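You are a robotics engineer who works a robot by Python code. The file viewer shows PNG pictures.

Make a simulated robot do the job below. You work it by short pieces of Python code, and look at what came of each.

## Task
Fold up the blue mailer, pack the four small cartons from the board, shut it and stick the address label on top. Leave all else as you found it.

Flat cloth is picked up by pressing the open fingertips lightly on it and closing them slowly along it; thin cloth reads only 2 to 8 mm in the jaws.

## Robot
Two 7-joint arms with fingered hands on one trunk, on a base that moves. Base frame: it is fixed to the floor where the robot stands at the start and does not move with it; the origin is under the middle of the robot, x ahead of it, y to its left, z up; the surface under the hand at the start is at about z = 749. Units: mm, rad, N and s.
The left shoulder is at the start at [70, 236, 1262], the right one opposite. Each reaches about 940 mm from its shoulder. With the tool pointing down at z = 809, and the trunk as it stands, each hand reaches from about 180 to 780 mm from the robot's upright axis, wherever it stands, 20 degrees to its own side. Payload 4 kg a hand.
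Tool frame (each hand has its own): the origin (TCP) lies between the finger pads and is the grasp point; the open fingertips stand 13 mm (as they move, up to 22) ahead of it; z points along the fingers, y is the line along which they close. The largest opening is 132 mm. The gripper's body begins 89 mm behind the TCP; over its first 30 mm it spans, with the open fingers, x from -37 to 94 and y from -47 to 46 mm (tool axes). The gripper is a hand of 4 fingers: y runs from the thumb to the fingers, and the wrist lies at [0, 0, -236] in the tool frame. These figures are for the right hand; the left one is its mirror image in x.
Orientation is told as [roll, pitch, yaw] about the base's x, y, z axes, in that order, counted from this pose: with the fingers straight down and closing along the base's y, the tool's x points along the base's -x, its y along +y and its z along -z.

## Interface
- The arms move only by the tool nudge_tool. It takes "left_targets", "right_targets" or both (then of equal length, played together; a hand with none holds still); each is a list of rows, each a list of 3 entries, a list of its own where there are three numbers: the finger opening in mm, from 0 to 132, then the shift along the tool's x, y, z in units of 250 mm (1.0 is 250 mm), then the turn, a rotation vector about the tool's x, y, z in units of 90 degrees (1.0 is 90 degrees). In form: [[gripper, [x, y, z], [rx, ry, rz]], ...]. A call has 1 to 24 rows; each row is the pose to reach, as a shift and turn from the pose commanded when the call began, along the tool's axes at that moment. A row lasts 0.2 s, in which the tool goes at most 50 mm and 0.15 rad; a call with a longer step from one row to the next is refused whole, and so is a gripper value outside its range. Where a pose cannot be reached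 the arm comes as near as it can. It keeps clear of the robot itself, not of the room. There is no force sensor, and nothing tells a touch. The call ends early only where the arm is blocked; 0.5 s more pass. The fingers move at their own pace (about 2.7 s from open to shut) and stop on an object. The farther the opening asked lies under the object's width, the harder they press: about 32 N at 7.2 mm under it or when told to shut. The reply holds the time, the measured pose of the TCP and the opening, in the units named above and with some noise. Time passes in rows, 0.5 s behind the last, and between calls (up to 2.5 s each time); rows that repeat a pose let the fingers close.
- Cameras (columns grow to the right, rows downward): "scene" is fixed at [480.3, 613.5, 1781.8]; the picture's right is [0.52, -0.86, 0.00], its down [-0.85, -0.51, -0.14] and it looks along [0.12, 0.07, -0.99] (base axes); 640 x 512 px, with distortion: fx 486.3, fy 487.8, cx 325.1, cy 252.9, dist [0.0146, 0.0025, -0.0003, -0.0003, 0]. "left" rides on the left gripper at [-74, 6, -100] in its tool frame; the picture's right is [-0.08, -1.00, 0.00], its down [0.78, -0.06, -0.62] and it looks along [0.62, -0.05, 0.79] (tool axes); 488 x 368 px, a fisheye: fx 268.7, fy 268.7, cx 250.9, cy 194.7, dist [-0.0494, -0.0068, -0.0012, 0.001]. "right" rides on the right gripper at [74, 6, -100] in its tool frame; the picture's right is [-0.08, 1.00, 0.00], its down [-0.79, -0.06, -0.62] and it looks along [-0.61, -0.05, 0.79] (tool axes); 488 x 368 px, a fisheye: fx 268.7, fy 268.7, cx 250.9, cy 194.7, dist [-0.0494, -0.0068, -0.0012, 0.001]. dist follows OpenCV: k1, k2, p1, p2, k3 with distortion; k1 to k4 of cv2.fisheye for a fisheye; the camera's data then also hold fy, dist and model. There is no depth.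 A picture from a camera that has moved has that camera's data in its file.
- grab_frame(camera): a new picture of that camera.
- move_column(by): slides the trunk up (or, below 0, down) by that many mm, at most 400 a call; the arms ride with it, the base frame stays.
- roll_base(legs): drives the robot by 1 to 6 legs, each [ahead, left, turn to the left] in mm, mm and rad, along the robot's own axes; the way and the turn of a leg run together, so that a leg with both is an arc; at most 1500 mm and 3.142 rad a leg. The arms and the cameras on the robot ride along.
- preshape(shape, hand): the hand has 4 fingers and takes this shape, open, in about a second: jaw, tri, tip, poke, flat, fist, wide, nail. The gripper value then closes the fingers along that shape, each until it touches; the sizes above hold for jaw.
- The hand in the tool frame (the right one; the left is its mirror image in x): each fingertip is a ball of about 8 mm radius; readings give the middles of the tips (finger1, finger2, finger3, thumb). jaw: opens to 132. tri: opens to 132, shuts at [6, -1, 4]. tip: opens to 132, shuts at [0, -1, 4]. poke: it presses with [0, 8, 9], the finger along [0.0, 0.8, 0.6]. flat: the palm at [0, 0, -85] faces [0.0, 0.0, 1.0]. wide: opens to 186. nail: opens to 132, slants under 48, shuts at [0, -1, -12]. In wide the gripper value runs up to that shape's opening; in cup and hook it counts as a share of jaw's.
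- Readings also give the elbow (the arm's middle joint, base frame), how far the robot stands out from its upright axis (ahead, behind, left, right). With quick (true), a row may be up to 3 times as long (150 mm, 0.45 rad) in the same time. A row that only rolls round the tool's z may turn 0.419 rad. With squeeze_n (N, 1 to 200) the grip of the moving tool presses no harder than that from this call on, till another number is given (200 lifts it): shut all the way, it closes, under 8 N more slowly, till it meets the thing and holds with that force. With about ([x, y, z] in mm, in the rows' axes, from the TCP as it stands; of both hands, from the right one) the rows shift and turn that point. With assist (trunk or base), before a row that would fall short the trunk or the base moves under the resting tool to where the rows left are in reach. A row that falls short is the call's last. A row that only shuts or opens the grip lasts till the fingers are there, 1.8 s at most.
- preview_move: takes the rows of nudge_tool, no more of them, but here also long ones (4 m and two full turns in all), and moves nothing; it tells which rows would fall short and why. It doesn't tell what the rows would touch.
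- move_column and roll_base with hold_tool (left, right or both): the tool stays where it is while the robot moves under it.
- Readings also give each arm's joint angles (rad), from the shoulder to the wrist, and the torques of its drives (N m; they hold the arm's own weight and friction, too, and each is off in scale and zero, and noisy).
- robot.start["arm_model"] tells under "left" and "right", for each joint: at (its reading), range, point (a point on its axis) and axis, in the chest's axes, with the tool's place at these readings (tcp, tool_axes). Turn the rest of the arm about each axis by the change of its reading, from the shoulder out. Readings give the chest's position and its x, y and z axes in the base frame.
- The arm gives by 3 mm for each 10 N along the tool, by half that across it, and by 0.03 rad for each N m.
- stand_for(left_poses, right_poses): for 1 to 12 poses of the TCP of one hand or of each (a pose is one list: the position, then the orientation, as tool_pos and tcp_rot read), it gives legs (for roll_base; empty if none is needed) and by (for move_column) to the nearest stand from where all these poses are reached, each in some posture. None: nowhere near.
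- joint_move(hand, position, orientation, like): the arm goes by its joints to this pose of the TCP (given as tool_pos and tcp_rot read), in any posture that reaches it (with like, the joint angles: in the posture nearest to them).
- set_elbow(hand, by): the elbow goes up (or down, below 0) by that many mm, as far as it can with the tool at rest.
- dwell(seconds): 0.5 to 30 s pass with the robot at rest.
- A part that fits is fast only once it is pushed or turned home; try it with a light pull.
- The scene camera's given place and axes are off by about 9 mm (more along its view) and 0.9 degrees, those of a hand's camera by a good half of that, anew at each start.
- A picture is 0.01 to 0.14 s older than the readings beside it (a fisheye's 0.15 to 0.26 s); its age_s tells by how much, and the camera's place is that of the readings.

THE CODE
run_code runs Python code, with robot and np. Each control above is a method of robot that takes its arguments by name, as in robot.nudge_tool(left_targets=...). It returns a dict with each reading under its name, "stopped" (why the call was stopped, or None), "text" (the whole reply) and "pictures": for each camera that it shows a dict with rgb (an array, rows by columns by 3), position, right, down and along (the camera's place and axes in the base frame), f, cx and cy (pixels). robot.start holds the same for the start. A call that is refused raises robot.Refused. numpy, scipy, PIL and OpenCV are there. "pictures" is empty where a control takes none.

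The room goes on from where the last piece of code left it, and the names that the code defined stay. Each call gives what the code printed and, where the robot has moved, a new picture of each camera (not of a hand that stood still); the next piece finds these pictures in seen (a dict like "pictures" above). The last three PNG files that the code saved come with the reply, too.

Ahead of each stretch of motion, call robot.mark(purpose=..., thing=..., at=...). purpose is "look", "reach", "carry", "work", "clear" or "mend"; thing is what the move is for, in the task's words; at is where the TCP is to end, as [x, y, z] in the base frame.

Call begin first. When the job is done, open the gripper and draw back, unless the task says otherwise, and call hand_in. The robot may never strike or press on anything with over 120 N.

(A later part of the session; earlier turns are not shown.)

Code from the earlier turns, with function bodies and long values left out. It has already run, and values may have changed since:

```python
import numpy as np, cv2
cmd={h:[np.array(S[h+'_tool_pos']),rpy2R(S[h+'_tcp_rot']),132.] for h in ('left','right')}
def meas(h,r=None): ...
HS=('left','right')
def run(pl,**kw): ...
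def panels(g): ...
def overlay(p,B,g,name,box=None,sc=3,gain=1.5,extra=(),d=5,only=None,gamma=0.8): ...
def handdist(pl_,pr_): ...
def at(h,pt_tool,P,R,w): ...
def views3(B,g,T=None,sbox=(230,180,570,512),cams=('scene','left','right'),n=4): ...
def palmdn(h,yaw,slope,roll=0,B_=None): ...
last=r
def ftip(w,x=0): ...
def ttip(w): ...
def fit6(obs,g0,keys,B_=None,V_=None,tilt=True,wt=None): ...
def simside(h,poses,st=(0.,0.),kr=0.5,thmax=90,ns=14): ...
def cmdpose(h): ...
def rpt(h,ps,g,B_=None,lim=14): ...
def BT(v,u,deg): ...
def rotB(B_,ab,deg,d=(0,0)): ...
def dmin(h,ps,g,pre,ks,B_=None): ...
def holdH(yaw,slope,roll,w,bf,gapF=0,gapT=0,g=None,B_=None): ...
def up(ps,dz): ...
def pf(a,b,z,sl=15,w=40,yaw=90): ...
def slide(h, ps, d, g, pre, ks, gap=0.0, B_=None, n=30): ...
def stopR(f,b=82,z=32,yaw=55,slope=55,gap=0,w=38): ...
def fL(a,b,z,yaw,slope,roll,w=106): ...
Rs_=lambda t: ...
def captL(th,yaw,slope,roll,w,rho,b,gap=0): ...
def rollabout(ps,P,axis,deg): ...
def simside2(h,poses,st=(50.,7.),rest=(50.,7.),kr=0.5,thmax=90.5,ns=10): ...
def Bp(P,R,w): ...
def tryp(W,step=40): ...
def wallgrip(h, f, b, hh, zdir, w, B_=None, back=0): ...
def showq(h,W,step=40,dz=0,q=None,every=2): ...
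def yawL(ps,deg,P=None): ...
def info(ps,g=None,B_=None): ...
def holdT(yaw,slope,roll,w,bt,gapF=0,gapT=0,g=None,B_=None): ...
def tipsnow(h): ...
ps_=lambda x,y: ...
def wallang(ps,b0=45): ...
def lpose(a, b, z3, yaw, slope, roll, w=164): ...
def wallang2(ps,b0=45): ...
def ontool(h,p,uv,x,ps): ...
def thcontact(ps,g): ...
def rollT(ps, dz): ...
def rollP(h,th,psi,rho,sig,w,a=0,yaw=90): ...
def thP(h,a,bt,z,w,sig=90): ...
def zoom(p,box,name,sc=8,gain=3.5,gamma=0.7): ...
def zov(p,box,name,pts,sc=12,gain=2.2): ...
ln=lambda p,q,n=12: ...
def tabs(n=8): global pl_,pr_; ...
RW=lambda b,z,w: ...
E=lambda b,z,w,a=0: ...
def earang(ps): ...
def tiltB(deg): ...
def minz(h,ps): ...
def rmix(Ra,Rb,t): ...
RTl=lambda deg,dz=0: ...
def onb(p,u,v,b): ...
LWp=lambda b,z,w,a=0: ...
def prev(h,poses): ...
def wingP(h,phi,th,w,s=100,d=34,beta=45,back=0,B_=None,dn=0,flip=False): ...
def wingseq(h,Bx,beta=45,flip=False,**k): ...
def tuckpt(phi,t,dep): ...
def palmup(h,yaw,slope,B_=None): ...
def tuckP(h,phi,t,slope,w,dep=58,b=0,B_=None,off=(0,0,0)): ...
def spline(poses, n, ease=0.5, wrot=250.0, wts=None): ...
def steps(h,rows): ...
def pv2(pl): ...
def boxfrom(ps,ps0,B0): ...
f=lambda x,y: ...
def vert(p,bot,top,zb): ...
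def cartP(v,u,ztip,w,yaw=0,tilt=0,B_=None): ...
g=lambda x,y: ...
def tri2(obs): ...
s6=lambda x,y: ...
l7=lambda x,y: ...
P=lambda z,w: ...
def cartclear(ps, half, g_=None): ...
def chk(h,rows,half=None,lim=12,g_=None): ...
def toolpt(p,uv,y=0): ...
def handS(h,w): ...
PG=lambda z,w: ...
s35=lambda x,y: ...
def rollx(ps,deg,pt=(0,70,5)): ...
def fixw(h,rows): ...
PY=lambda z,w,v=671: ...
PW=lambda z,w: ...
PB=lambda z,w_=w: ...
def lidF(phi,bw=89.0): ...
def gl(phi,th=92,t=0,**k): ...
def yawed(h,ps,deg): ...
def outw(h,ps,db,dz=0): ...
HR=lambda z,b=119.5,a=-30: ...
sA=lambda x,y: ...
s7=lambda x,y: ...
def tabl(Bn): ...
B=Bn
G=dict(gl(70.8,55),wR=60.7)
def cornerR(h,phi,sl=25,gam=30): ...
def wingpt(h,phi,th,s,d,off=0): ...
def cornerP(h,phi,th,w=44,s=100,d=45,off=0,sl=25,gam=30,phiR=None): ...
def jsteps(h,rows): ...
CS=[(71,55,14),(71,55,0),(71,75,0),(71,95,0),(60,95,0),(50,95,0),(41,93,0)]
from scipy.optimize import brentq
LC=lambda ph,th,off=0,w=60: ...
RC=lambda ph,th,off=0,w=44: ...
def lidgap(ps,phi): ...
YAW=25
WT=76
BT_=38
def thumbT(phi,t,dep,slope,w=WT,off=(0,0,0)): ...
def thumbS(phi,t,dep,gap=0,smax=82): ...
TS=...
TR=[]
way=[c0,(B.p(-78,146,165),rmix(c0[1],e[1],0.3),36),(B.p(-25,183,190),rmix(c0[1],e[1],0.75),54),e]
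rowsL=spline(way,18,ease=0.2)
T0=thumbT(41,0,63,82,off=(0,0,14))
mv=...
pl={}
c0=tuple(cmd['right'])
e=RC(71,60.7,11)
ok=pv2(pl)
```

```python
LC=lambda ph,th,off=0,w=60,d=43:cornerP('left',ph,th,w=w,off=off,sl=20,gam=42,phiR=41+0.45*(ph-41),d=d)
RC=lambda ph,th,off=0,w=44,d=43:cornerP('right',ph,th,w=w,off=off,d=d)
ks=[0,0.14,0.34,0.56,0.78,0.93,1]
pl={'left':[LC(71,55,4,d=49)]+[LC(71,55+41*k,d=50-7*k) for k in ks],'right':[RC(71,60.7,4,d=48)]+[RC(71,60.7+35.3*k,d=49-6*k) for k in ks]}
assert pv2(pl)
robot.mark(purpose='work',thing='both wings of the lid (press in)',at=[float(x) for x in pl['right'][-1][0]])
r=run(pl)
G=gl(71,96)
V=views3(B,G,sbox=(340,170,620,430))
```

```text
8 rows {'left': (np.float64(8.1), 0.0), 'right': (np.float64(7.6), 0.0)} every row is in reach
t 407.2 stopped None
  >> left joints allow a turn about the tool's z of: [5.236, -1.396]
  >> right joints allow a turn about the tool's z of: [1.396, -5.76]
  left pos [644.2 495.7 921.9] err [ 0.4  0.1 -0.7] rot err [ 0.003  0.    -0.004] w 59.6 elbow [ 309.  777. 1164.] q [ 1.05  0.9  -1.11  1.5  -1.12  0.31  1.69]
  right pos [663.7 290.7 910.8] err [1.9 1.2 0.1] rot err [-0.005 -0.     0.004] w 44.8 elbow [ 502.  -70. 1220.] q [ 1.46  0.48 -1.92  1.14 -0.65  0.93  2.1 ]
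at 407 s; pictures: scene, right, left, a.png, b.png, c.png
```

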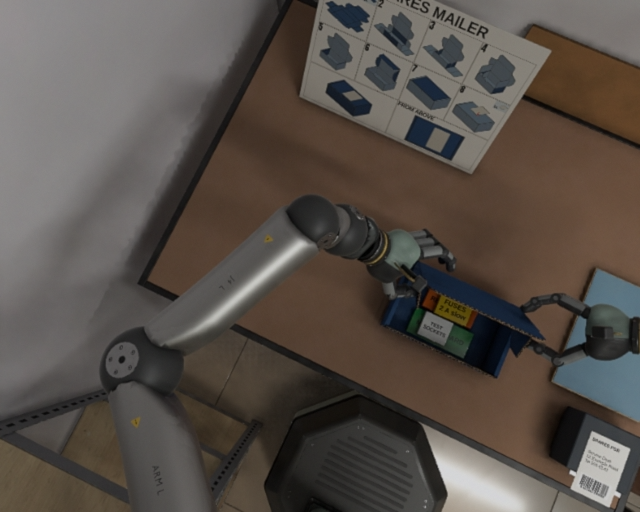

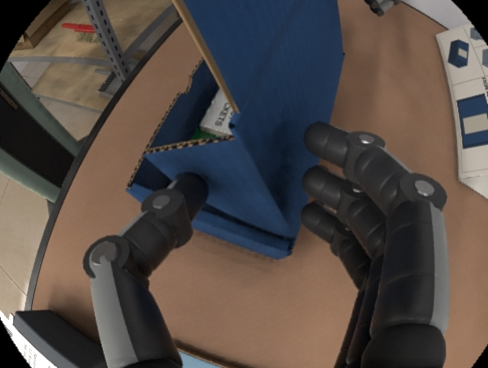

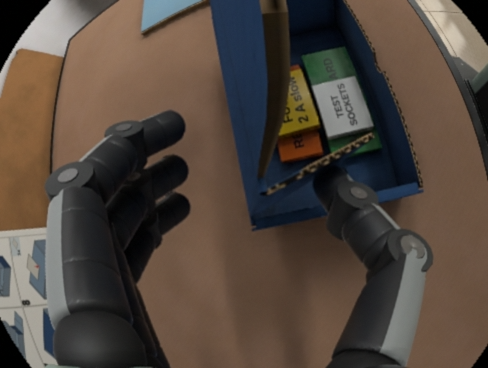

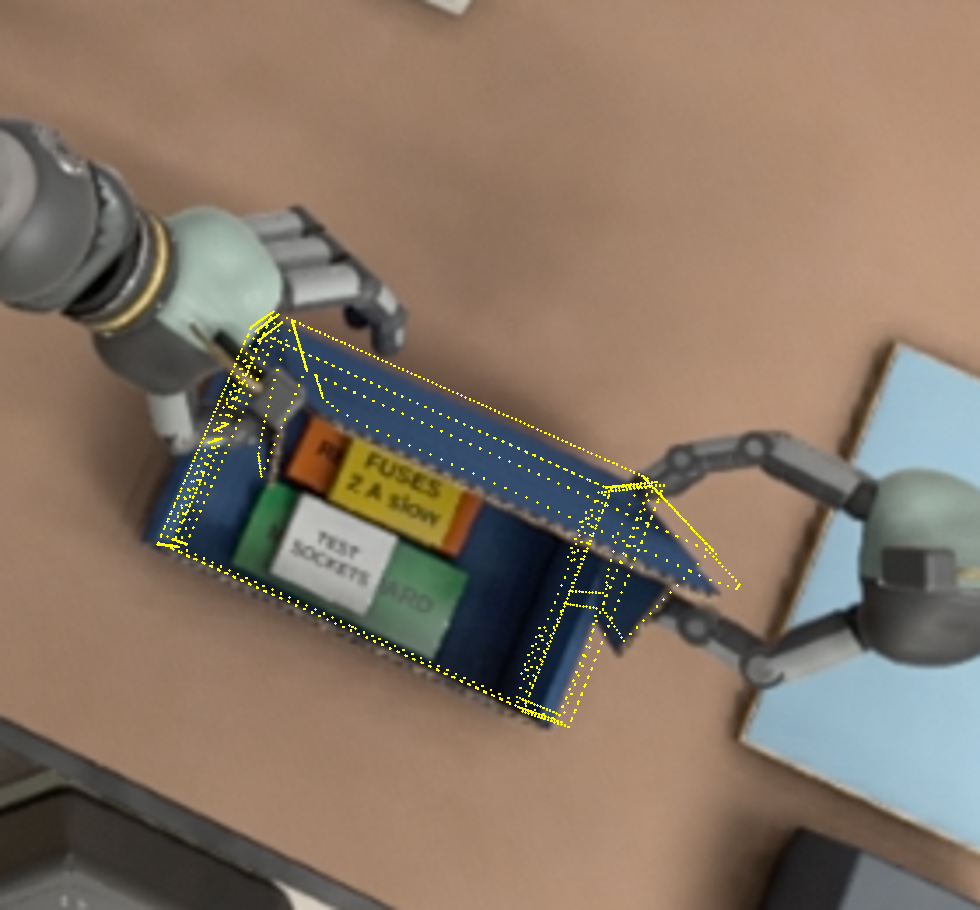

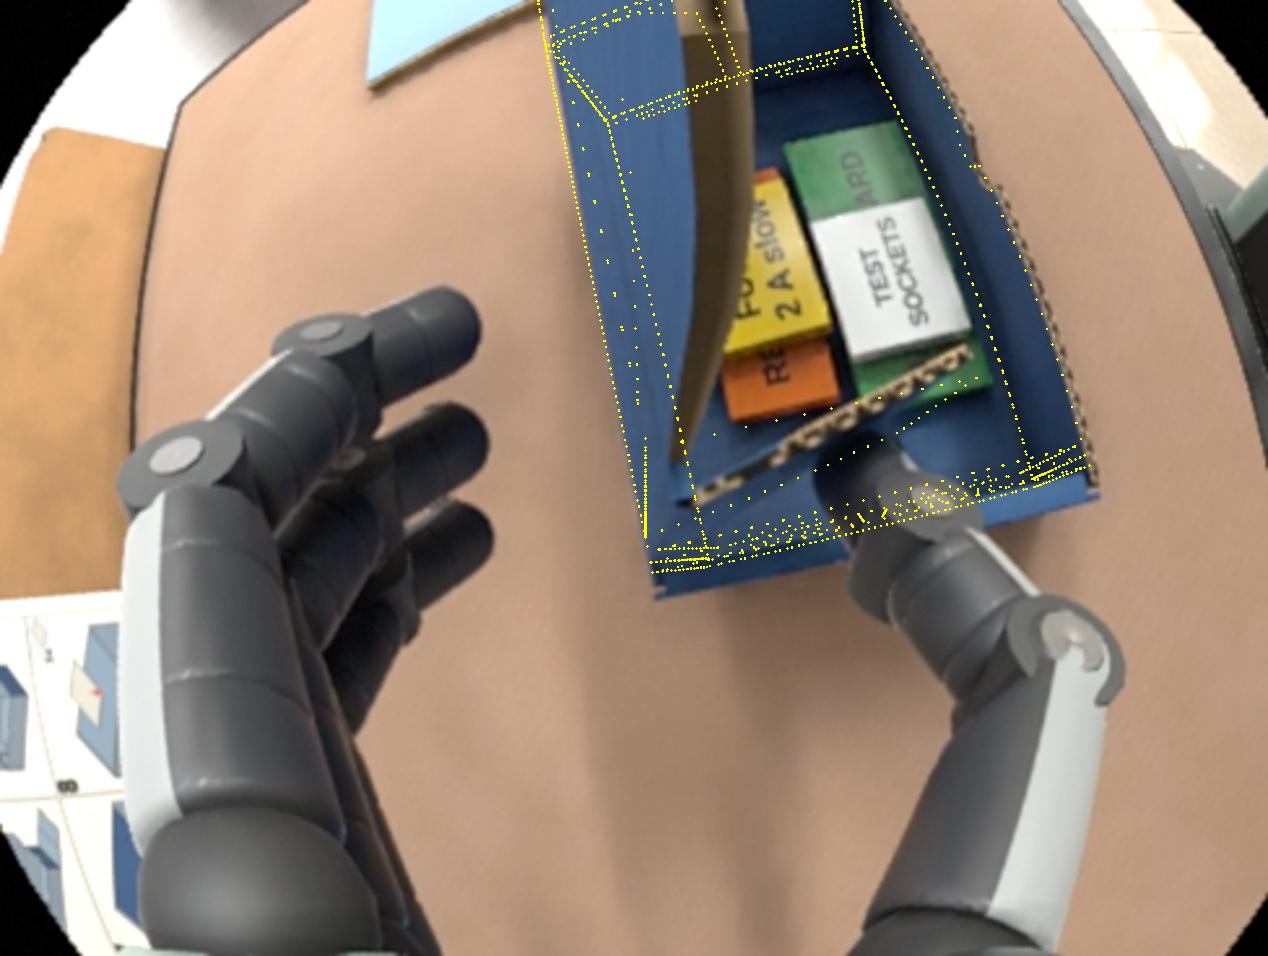

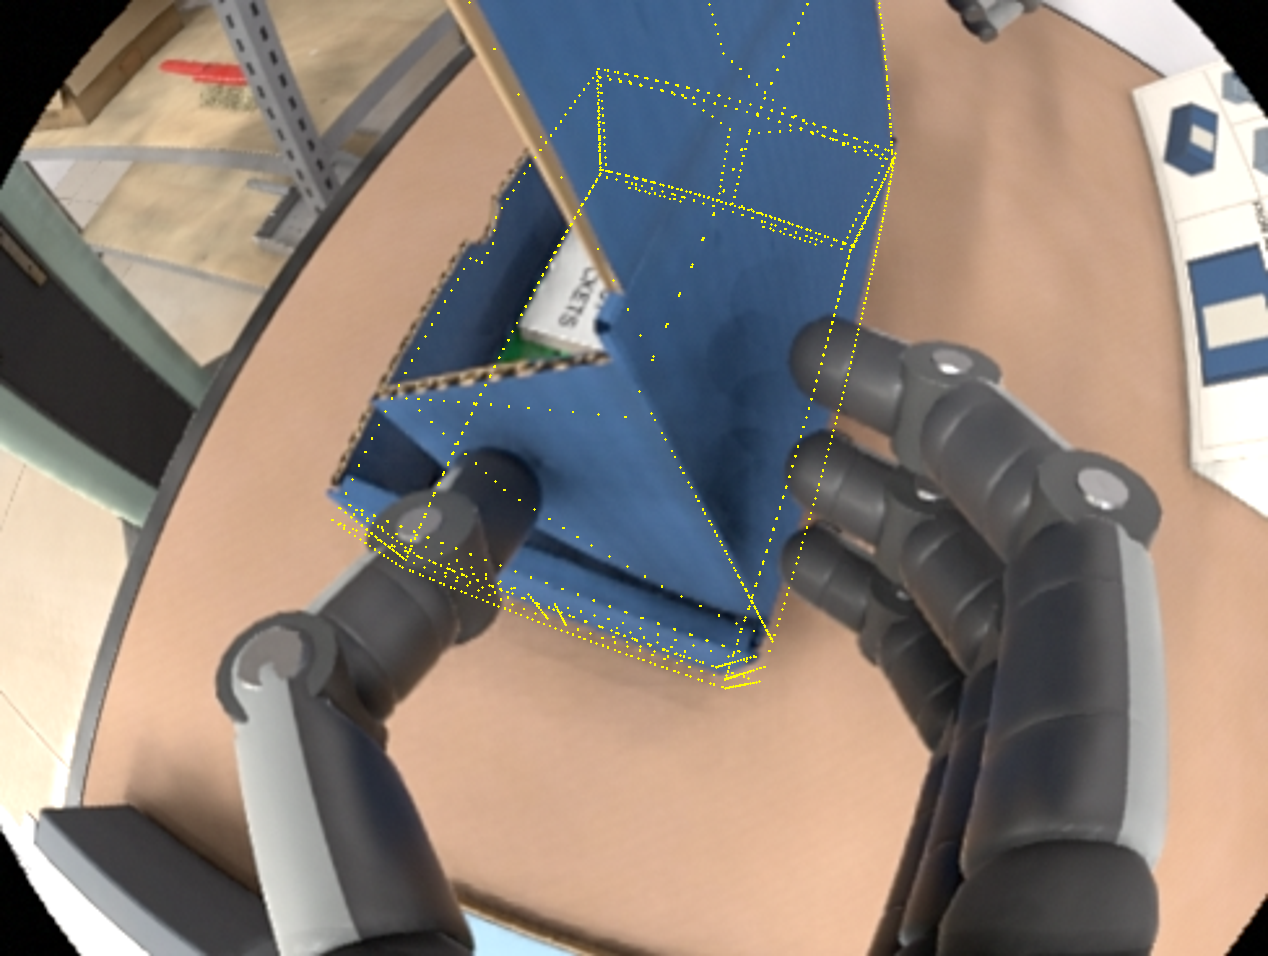

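```python
sB=lambda x,y:(340+x/3.5,170+y/3.5)
obs=[('scene','oL',0,sB(143,542)),('scene','oR',3,sB(551,726)),('scene','wR',5,sB(620,655)),('scene','t',6,sB(718,594)),
('right','oR',3,g(331,492)),('right','wR',5,g(377,401)),('right','wR',6,g(611,356)),('right','oR',2,g(757,655)),('right','oL',2,g(896,141)),
('left','oL',3,g(1099,493)),('left','oL',2,g(656,597)),('left','wL',5,g(968,352)),('left','wL',6,g(697,500))]
g_,Bn=fit6(obs,G,['l','wL','wR'],tilt=True)
print(tabl(Bn))
for h in HS: print(h,rpt(h,(*meas(h),cmd[h][2]),g_,Bn,lim=16), Bn.inv(meas(h)[0]+meas(h)[1]@np.array(last[h+'_fingertips'][3])).round(1))
overlay(V['left'],Bn,g_,'b.png',sc=2.6,gain=1.6); overlay(V['right'],Bn,g_,'c.png',sc=2.6,gain=1.6)
```

```text
{'b': 89.0, 'f': 89.5, 'efR': 89, 'ebR': 89, 'efL': 90, 'ebL': 90, 'l': 22.2, 'oR': 89, 'sR': 92, 'iR': 88, 'wL': 108.2, 'oL': 90, 'sL': 90, 'iL': 90, 'wR': 86.9, 't': 0} shift [-3.1  7.9  1.6] rot [ 0.03  0.45 -0.67] 
res [-0.7 -1.6 -0.1 -0.3  0.1 -1.3 -4.9  3.1 -0.3 -1.   0.3  0.4  2.9 -0.7 -1.2 -0.3 -0.7  0.1  0.3 -1.2  0.8 -1.9  1.5 -0.9 -1.6 -2.1]
(array([650.8, 338.6, 750.9]), np.float64(0.51))
left thtip/wL:0 cam/t:13 [ -0.2 103.8 154.3]
right thtip/wR:0 f3tip/l:10 [   4.5 -118.8  155.4]
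at 407 s; pictures: b.png, c.png
```

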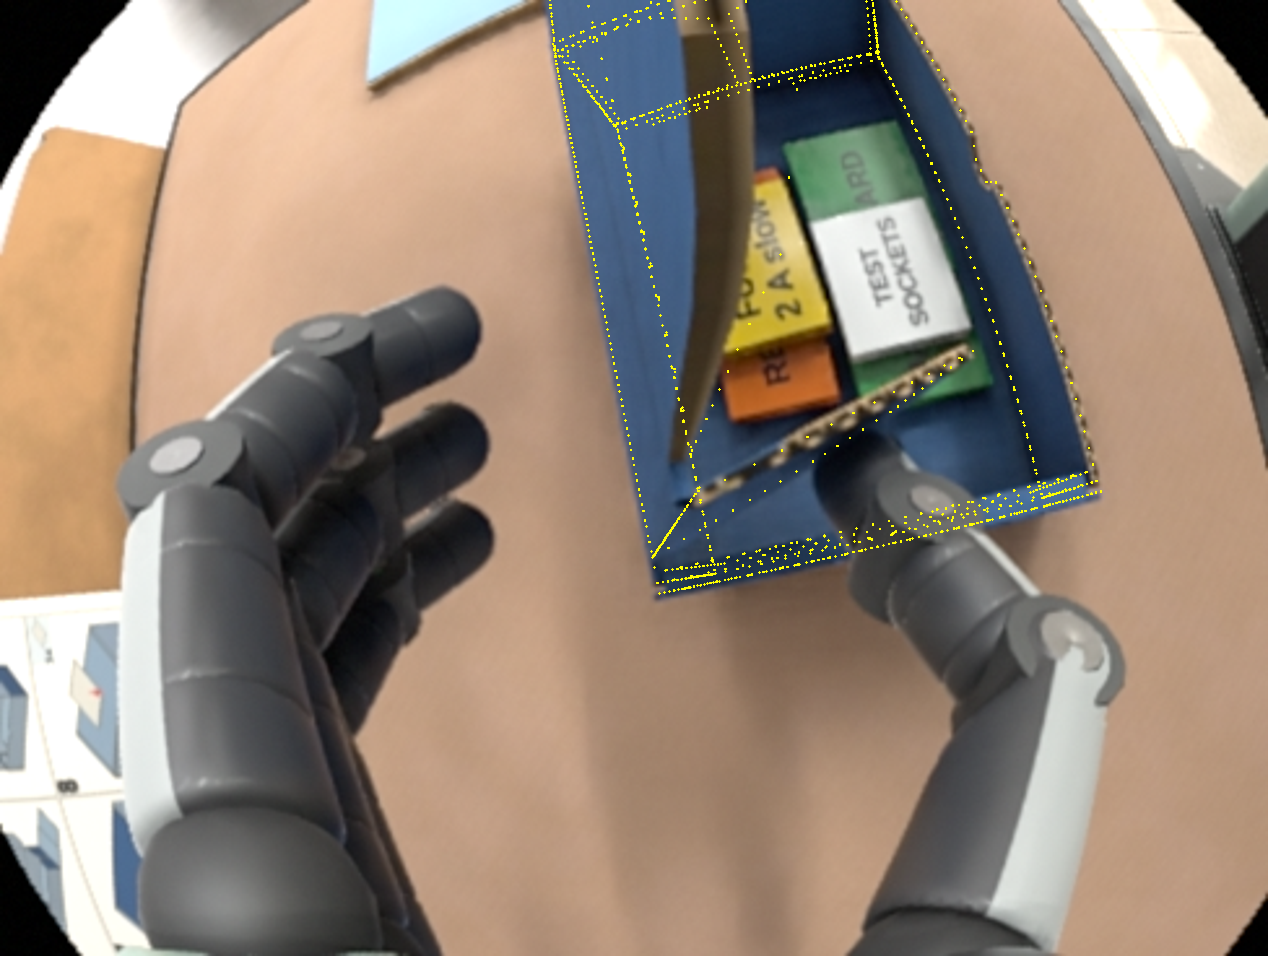

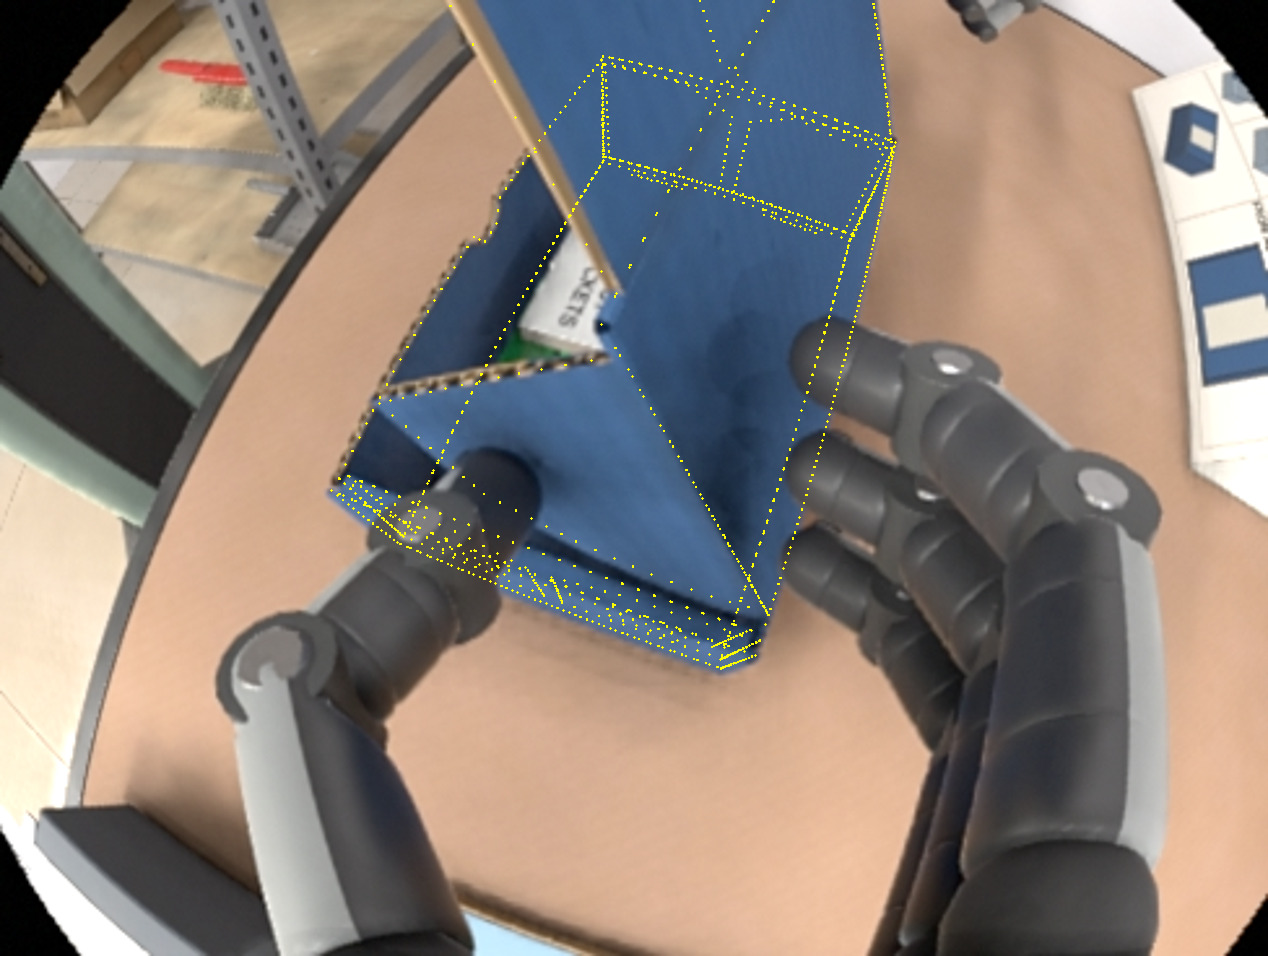

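```python
B=BT(650.8,338.6,0.5); G=dict(g_)
def lidpt(phi,s,dN,b):
    Hh,S,N=lidF(phi); return Hh+s*S+dN*N+np.array([0,b,0.])
def inlid(P,phi):
    Hh,S,N=lidF(phi); q=B.inv(P)-Hh; return np.array([q@S,q@N,q[1]])
tipW=lambda h:cmd[h][0]+cmd[h][1]@np.array(ttip(cmd[h][2]))
cL,cR=inlid(tipW('left'),69.3),inlid(tipW('right'),69.3); print(cL.round(1),cR.round(1))
LC2=lambda ph,db=0,w=60,ds=0:at('left',ttip(w),B.p(lidpt(ph,cL[0]+ds,cL[1],cL[2]+db)),cornerR('left',41+0.45*(ph-41),20,42),w)
RC2=lambda ph,db=0,w=37,ds=0:at('right',ttip(w),B.p(lidpt(ph,cR[0]+ds,cR[1],cR[2]+db)),cornerR('right',ph,25,30),w)
PH=[69,67,64,60.5,57,54]
pl={'left':[LC2(ph,ds=-1) for ph in PH],'right':[RC2(ph,db,w_,ds=-1) for ph,db,w_ in zip(PH,(2.5,4,4,4,4,4),(40,37,37,37,37,37))]}
for h in HS: print(h,rpt(h,pl[h][-1],dict(gl(54),wL=110,wR=91),lim=16))
assert pv2(pl)
robot.mark(purpose='work',thing='lid (swing down, wings inside)',at=[float(x) for x in RC2(41)[0]])
r=run(pl)
G=dict(gl(54),wL=110,wR=91)
V=views3(B,G,sbox=(340,170,620,430))
```

```text
[100.6  39.1 103.5] [  99.7   36.6 -119.2]
left thtip/wL:1
right thtip/wR:-0 f3tip/l:4
6 rows {'left': (np.float64(6.3), 0.027), 'right': (np.float64(5.8), 0.061)} every row is in reach
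t 409.7 stopped None
  >> left joints allow a turn about the tool's z of: [4.887, -1.396]
  >> right joints allow a turn about the tool's z of: [1.396, -5.411]
  left pos [623.6 492.  903.7] err [ 0.4 -1.1 -0.8] rot err [ 0.001  0.003 -0.001] w 60.6 elbow [ 275.  796. 1154.] q [ 0.92  1.   -1.08  1.66 -0.95  0.23  1.64]
  right pos [638.2 288.8 896.9] err [ 0.5 -0.7  0.7] rot err [-0.     0.001  0.002] w 23.5 elbow [ 474. -129. 1216.] q [ 1.41  0.67 -1.86  1.5  -0.52  0.55  1.98]
at 410 s; pictures: scene, right, left, a.png, b.png, c.png
```

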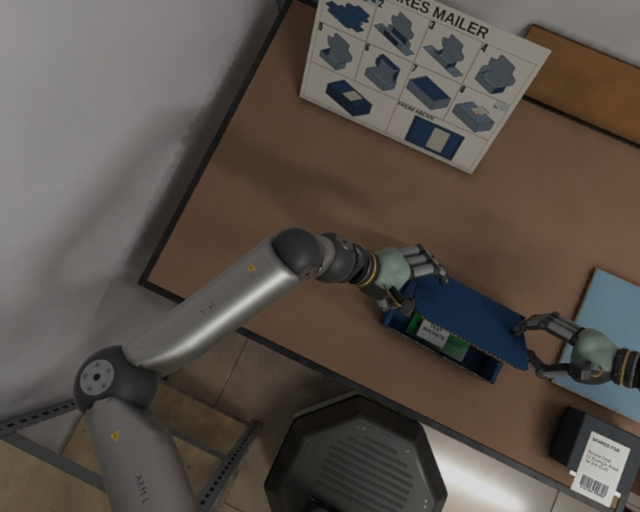

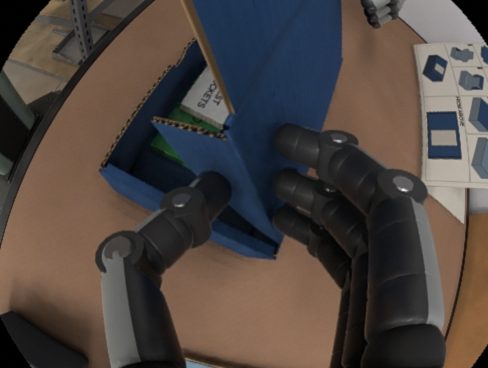

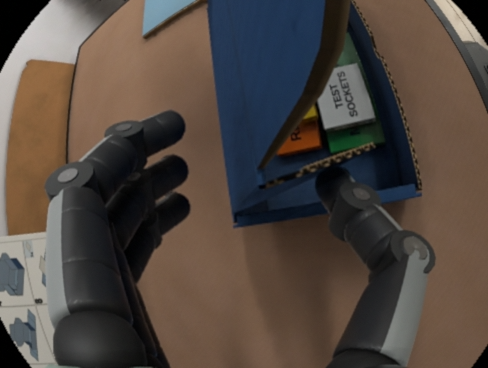

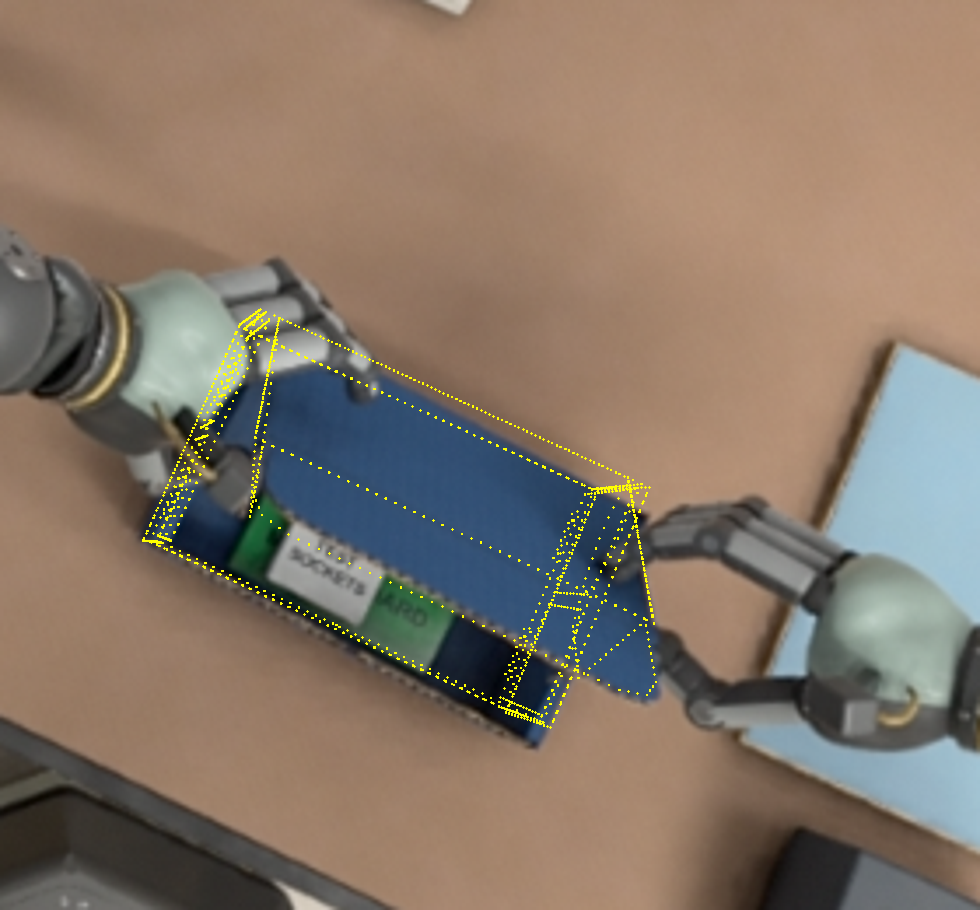

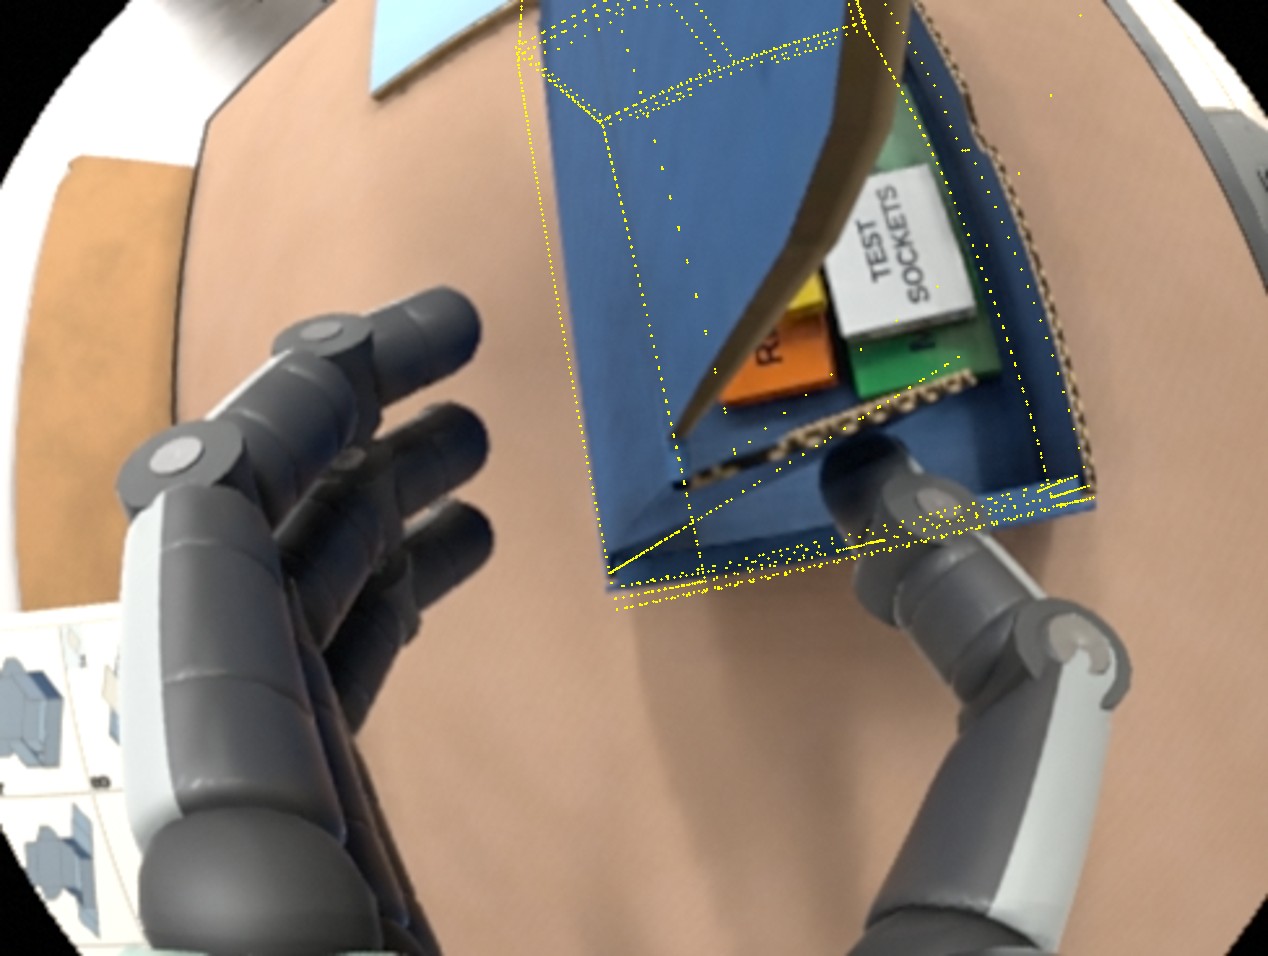

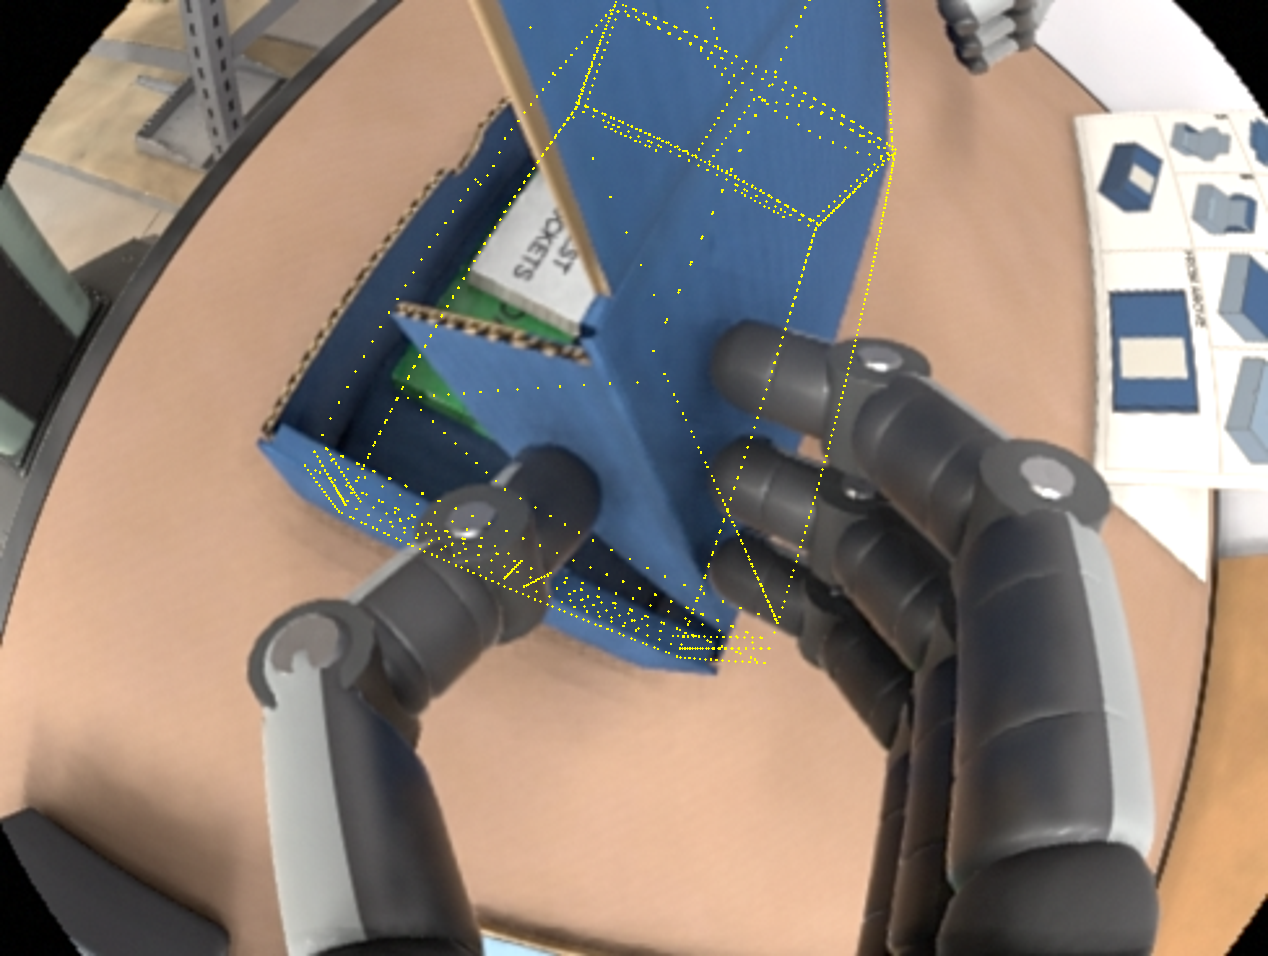

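```python
import inspect
P_=panels(G)
for k in P_: print(k,P_[k].round().tolist())
sB=lambda x,y:np.array([340+x/3.5,170+y/3.5])
print(g(260,441), cL, cR)
```

```text
base [[-71.0, -118.0, 1.0], [-71.0, 118.0, 1.0], [71.0, 118.0, 1.0], [71.0, -118.0, 1.0]]
f [[-71.0, -115.0, 1.0], [-71.0, 115.0, 1.0], [-72.0, 115.0, 76.0], [-72.0, 11.0, 76.0], [-72.0, 5.0, 66.0], [-72.0, -5.0, 66.0], [-72.0, -11.0, 76.0], [-72.0, -115.0, 76.0]]
b [[71.0, -115.0, 1.0], [71.0, 115.0, 1.0], [72.0, 115.0, 76.0], [72.0, -115.0, 76.0]]
l [[72.0, -107.0, 76.0], [72.0, 107.0, 76.0], [-9.0, 107.0, 188.0], [-9.0, -107.0, 188.0]]
t [[-9.0, -102.0, 188.0], [-9.0, 102.0, 188.0], [-39.0, 102.0, 229.0], [-47.0, 96.0, 240.0], [-51.0, 82.0, 245.0], [-51.0, -82.0, 245.0], [-47.0, -96.0, 240.0], [-39.0, -102.0, 229.0]]
efL [[-71.0, 115.0, 4.0], [-4.0, 115.0, 6.0], [-4.0, 115.0, 59.0], [-28.0, 115.0, 72.0], [-72.0, 115.0, 75.0]]
ebL [[71.0, 115.0, 4.0], [4.0, 115.0, 6.0], [5.0, 115.0, 59.0], [28.0, 115.0, 72.0], [72.0, 115.0, 75.0]]
wL [[70.0, 107.0, 79.0], [55.0, 101.0, 74.0], [36.0, 96.0, 74.0], [13.0, 90.0, 79.0], [-15.0, 84.0, 91.0], [-42.0, 84.0, 128.0], [-5.0, 107.0, 183.0]]
oL [[-72.0, 118.0, 1.0], [72.0, 118.0, 1.0], [72.0, 118.0, 76.0], [-72.0, 118.0, 76.0]]
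sL [[-69.0, 118.0, 76.0], [69.0, 118.0, 76.0], [69.0, 111.0, 76.0], [-69.0, 111.0, 76.0]]
iL [[-68.0, 111.0, 76.0], [68.0, 111.0, 76.0], [66.0, 111.0, 3.0], [49.0, 111.0, 3.0], [49.0, 111.0, -0.0], [27.0, 111.0, -0.0], [27.0, 111.0, 3.0], [-27.0, 111.0, 3.0], [-27.0, 111.0, -0.0], [-49.0, 111.0, -0.0], [-49.0, 111.0, 3.0], [-66.0, 111.0, 3.0]]
slot0L [[23.0, 109.0, 1.0], [52.0, 109.0, 1.0], [52.0, 113.0, 1.0], [23.0, 113.0, 1.0]]
slot1L [[-52.0, 109.0, 1.0], [-23.0, 109.0, 1.0], [-23.0, 113.0, 1.0], [-52.0, 113.0, 1.0]]
efR [[-71.0, -115.0, 4.0], [-4.0, -116.0, 6.0], [-4.0, -116.0, 59.0], [-28.0, -116.0, 72.0], [-72.0, -115.0, 75.0]]
ebR [[71.0, -115.0, 4.0], [4.0, -116.0, 6.0], [5.0, -116.0, 59.0], [28.0, -116.0, 72.0], [72.0, -115.0, 75.0]]
wR [[70.0, -107.0, 79.0], [54.0, -106.0, 73.0], [35.0, -106.0, 72.0], [10.0, -106.0, 77.0], [-18.0, -105.0, 89.0], [-45.0, -105.0, 126.0], [-5.0, -107.0, 183.0]]
oR [[-72.0, -118.0, 1.0], [72.0, -118.0, 1.0], [72.0, -119.0, 76.0], [-72.0, -119.0, 76.0]]
sR [[-69.0, -119.0, 76.0], [69.0, -119.0, 76.0], [69.0, -113.0, 75.0], [-69.0, -113.0, 75.0]]
iR [[-68.0, -113.0, 75.0], [68.0, -113.0, 75.0], [66.0, -111.0, 3.0], [49.0, -111.0, 3.0], [49.0, -111.0, -0.0], [27.0, -111.0, -0.0], [27.0, -111.0, 3.0], [-27.0, -111.0, 3.0], [-27.0, -111.0, -0.0], [-49.0, -111.0, -0.0], [-49.0, -111.0, 3.0], [-66.0, -111.0, 3.0]]
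slot0R [[23.0, -109.0, 1.0], [52.0, -109.0, 1.0], [52.0, -113.0, 1.0], [23.0, -113.0, 1.0]]
slot1R [[-52.0, -109.0, 1.0], [-23.0, -109.0, 1.0], [-23.0, -113.0, 1.0], [-52.0, -113.0, 1.0]]
(100.0, 169.6153846153846) [100.61199195  39.05586231 103.45528795] [  99.68143825   36.58028952 -119.2376679 ]
at 410 s; pictures: none, as the robot has not moved
```

```python
obs=[('scene','oR',3,sB(537,747)-.5),('scene','oL',0,sB(143,541)-.5),('scene','t',6,sB(660,697)-.5),
('right','oR',3,np.array(g(260,441))-.5),('right','oR',2,np.array(g(717,672))-.5),('right','wR',5,np.array(g(398,311))-.5),('right','wR',6,np.array(g(588,358))-.5),
('left','oL',3,np.array(g(1096,508))-.5),('left','oL',2,np.array(g(607,590))-.5),('left','wL',5,np.array(g(974,378))-.5),('left','wL',6,np.array(g(692,481))-.5)]
G2,B2=fit6(obs,G,['l','wL','wR'],tilt=True)
V=views3(B2,G2,sbox=(340,170,620,430))
print(tipsnow('right').round(1),tipsnow('left').round(1))
```

```text
{'b': 89.0, 'f': 89.5, 'efR': 89, 'ebR': 89, 'efL': 90, 'ebL': 90, 'l': 34.2, 'oR': 89, 'sR': 92, 'iR': 88, 'wL': 103.9, 'oL': 90, 'sL': 90, 'iL': 90, 'wR': 104.0, 't': 0} shift [-7.4 -2.5  0.1] rot [ 0.29 -0.37 -3.42] 
res [-0.   2.4 -1.4 -0.6 -6.7  7.7  2.1 -0.3 -1.2 -1.3  0.7  0.7  4.2  0.8  0.4 -2.4  2.5 -1.5  0.5 -0.2 -2.2 -1.1]
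[[ 23.7  16.3   6. ]
 [  0.9  15.4   5.4]
 [-22.5  15.3   4.8]
 [  0.4 -21.9   4.1]] [[-22.9  38.6   6.2]
 [ -0.4  37.5   6.6]
 [ 23.1  38.4   6.1]
 [ -0.  -40.9   4.4]]
at 410 s; pictures: scene, a.png, b.png, c.png
```

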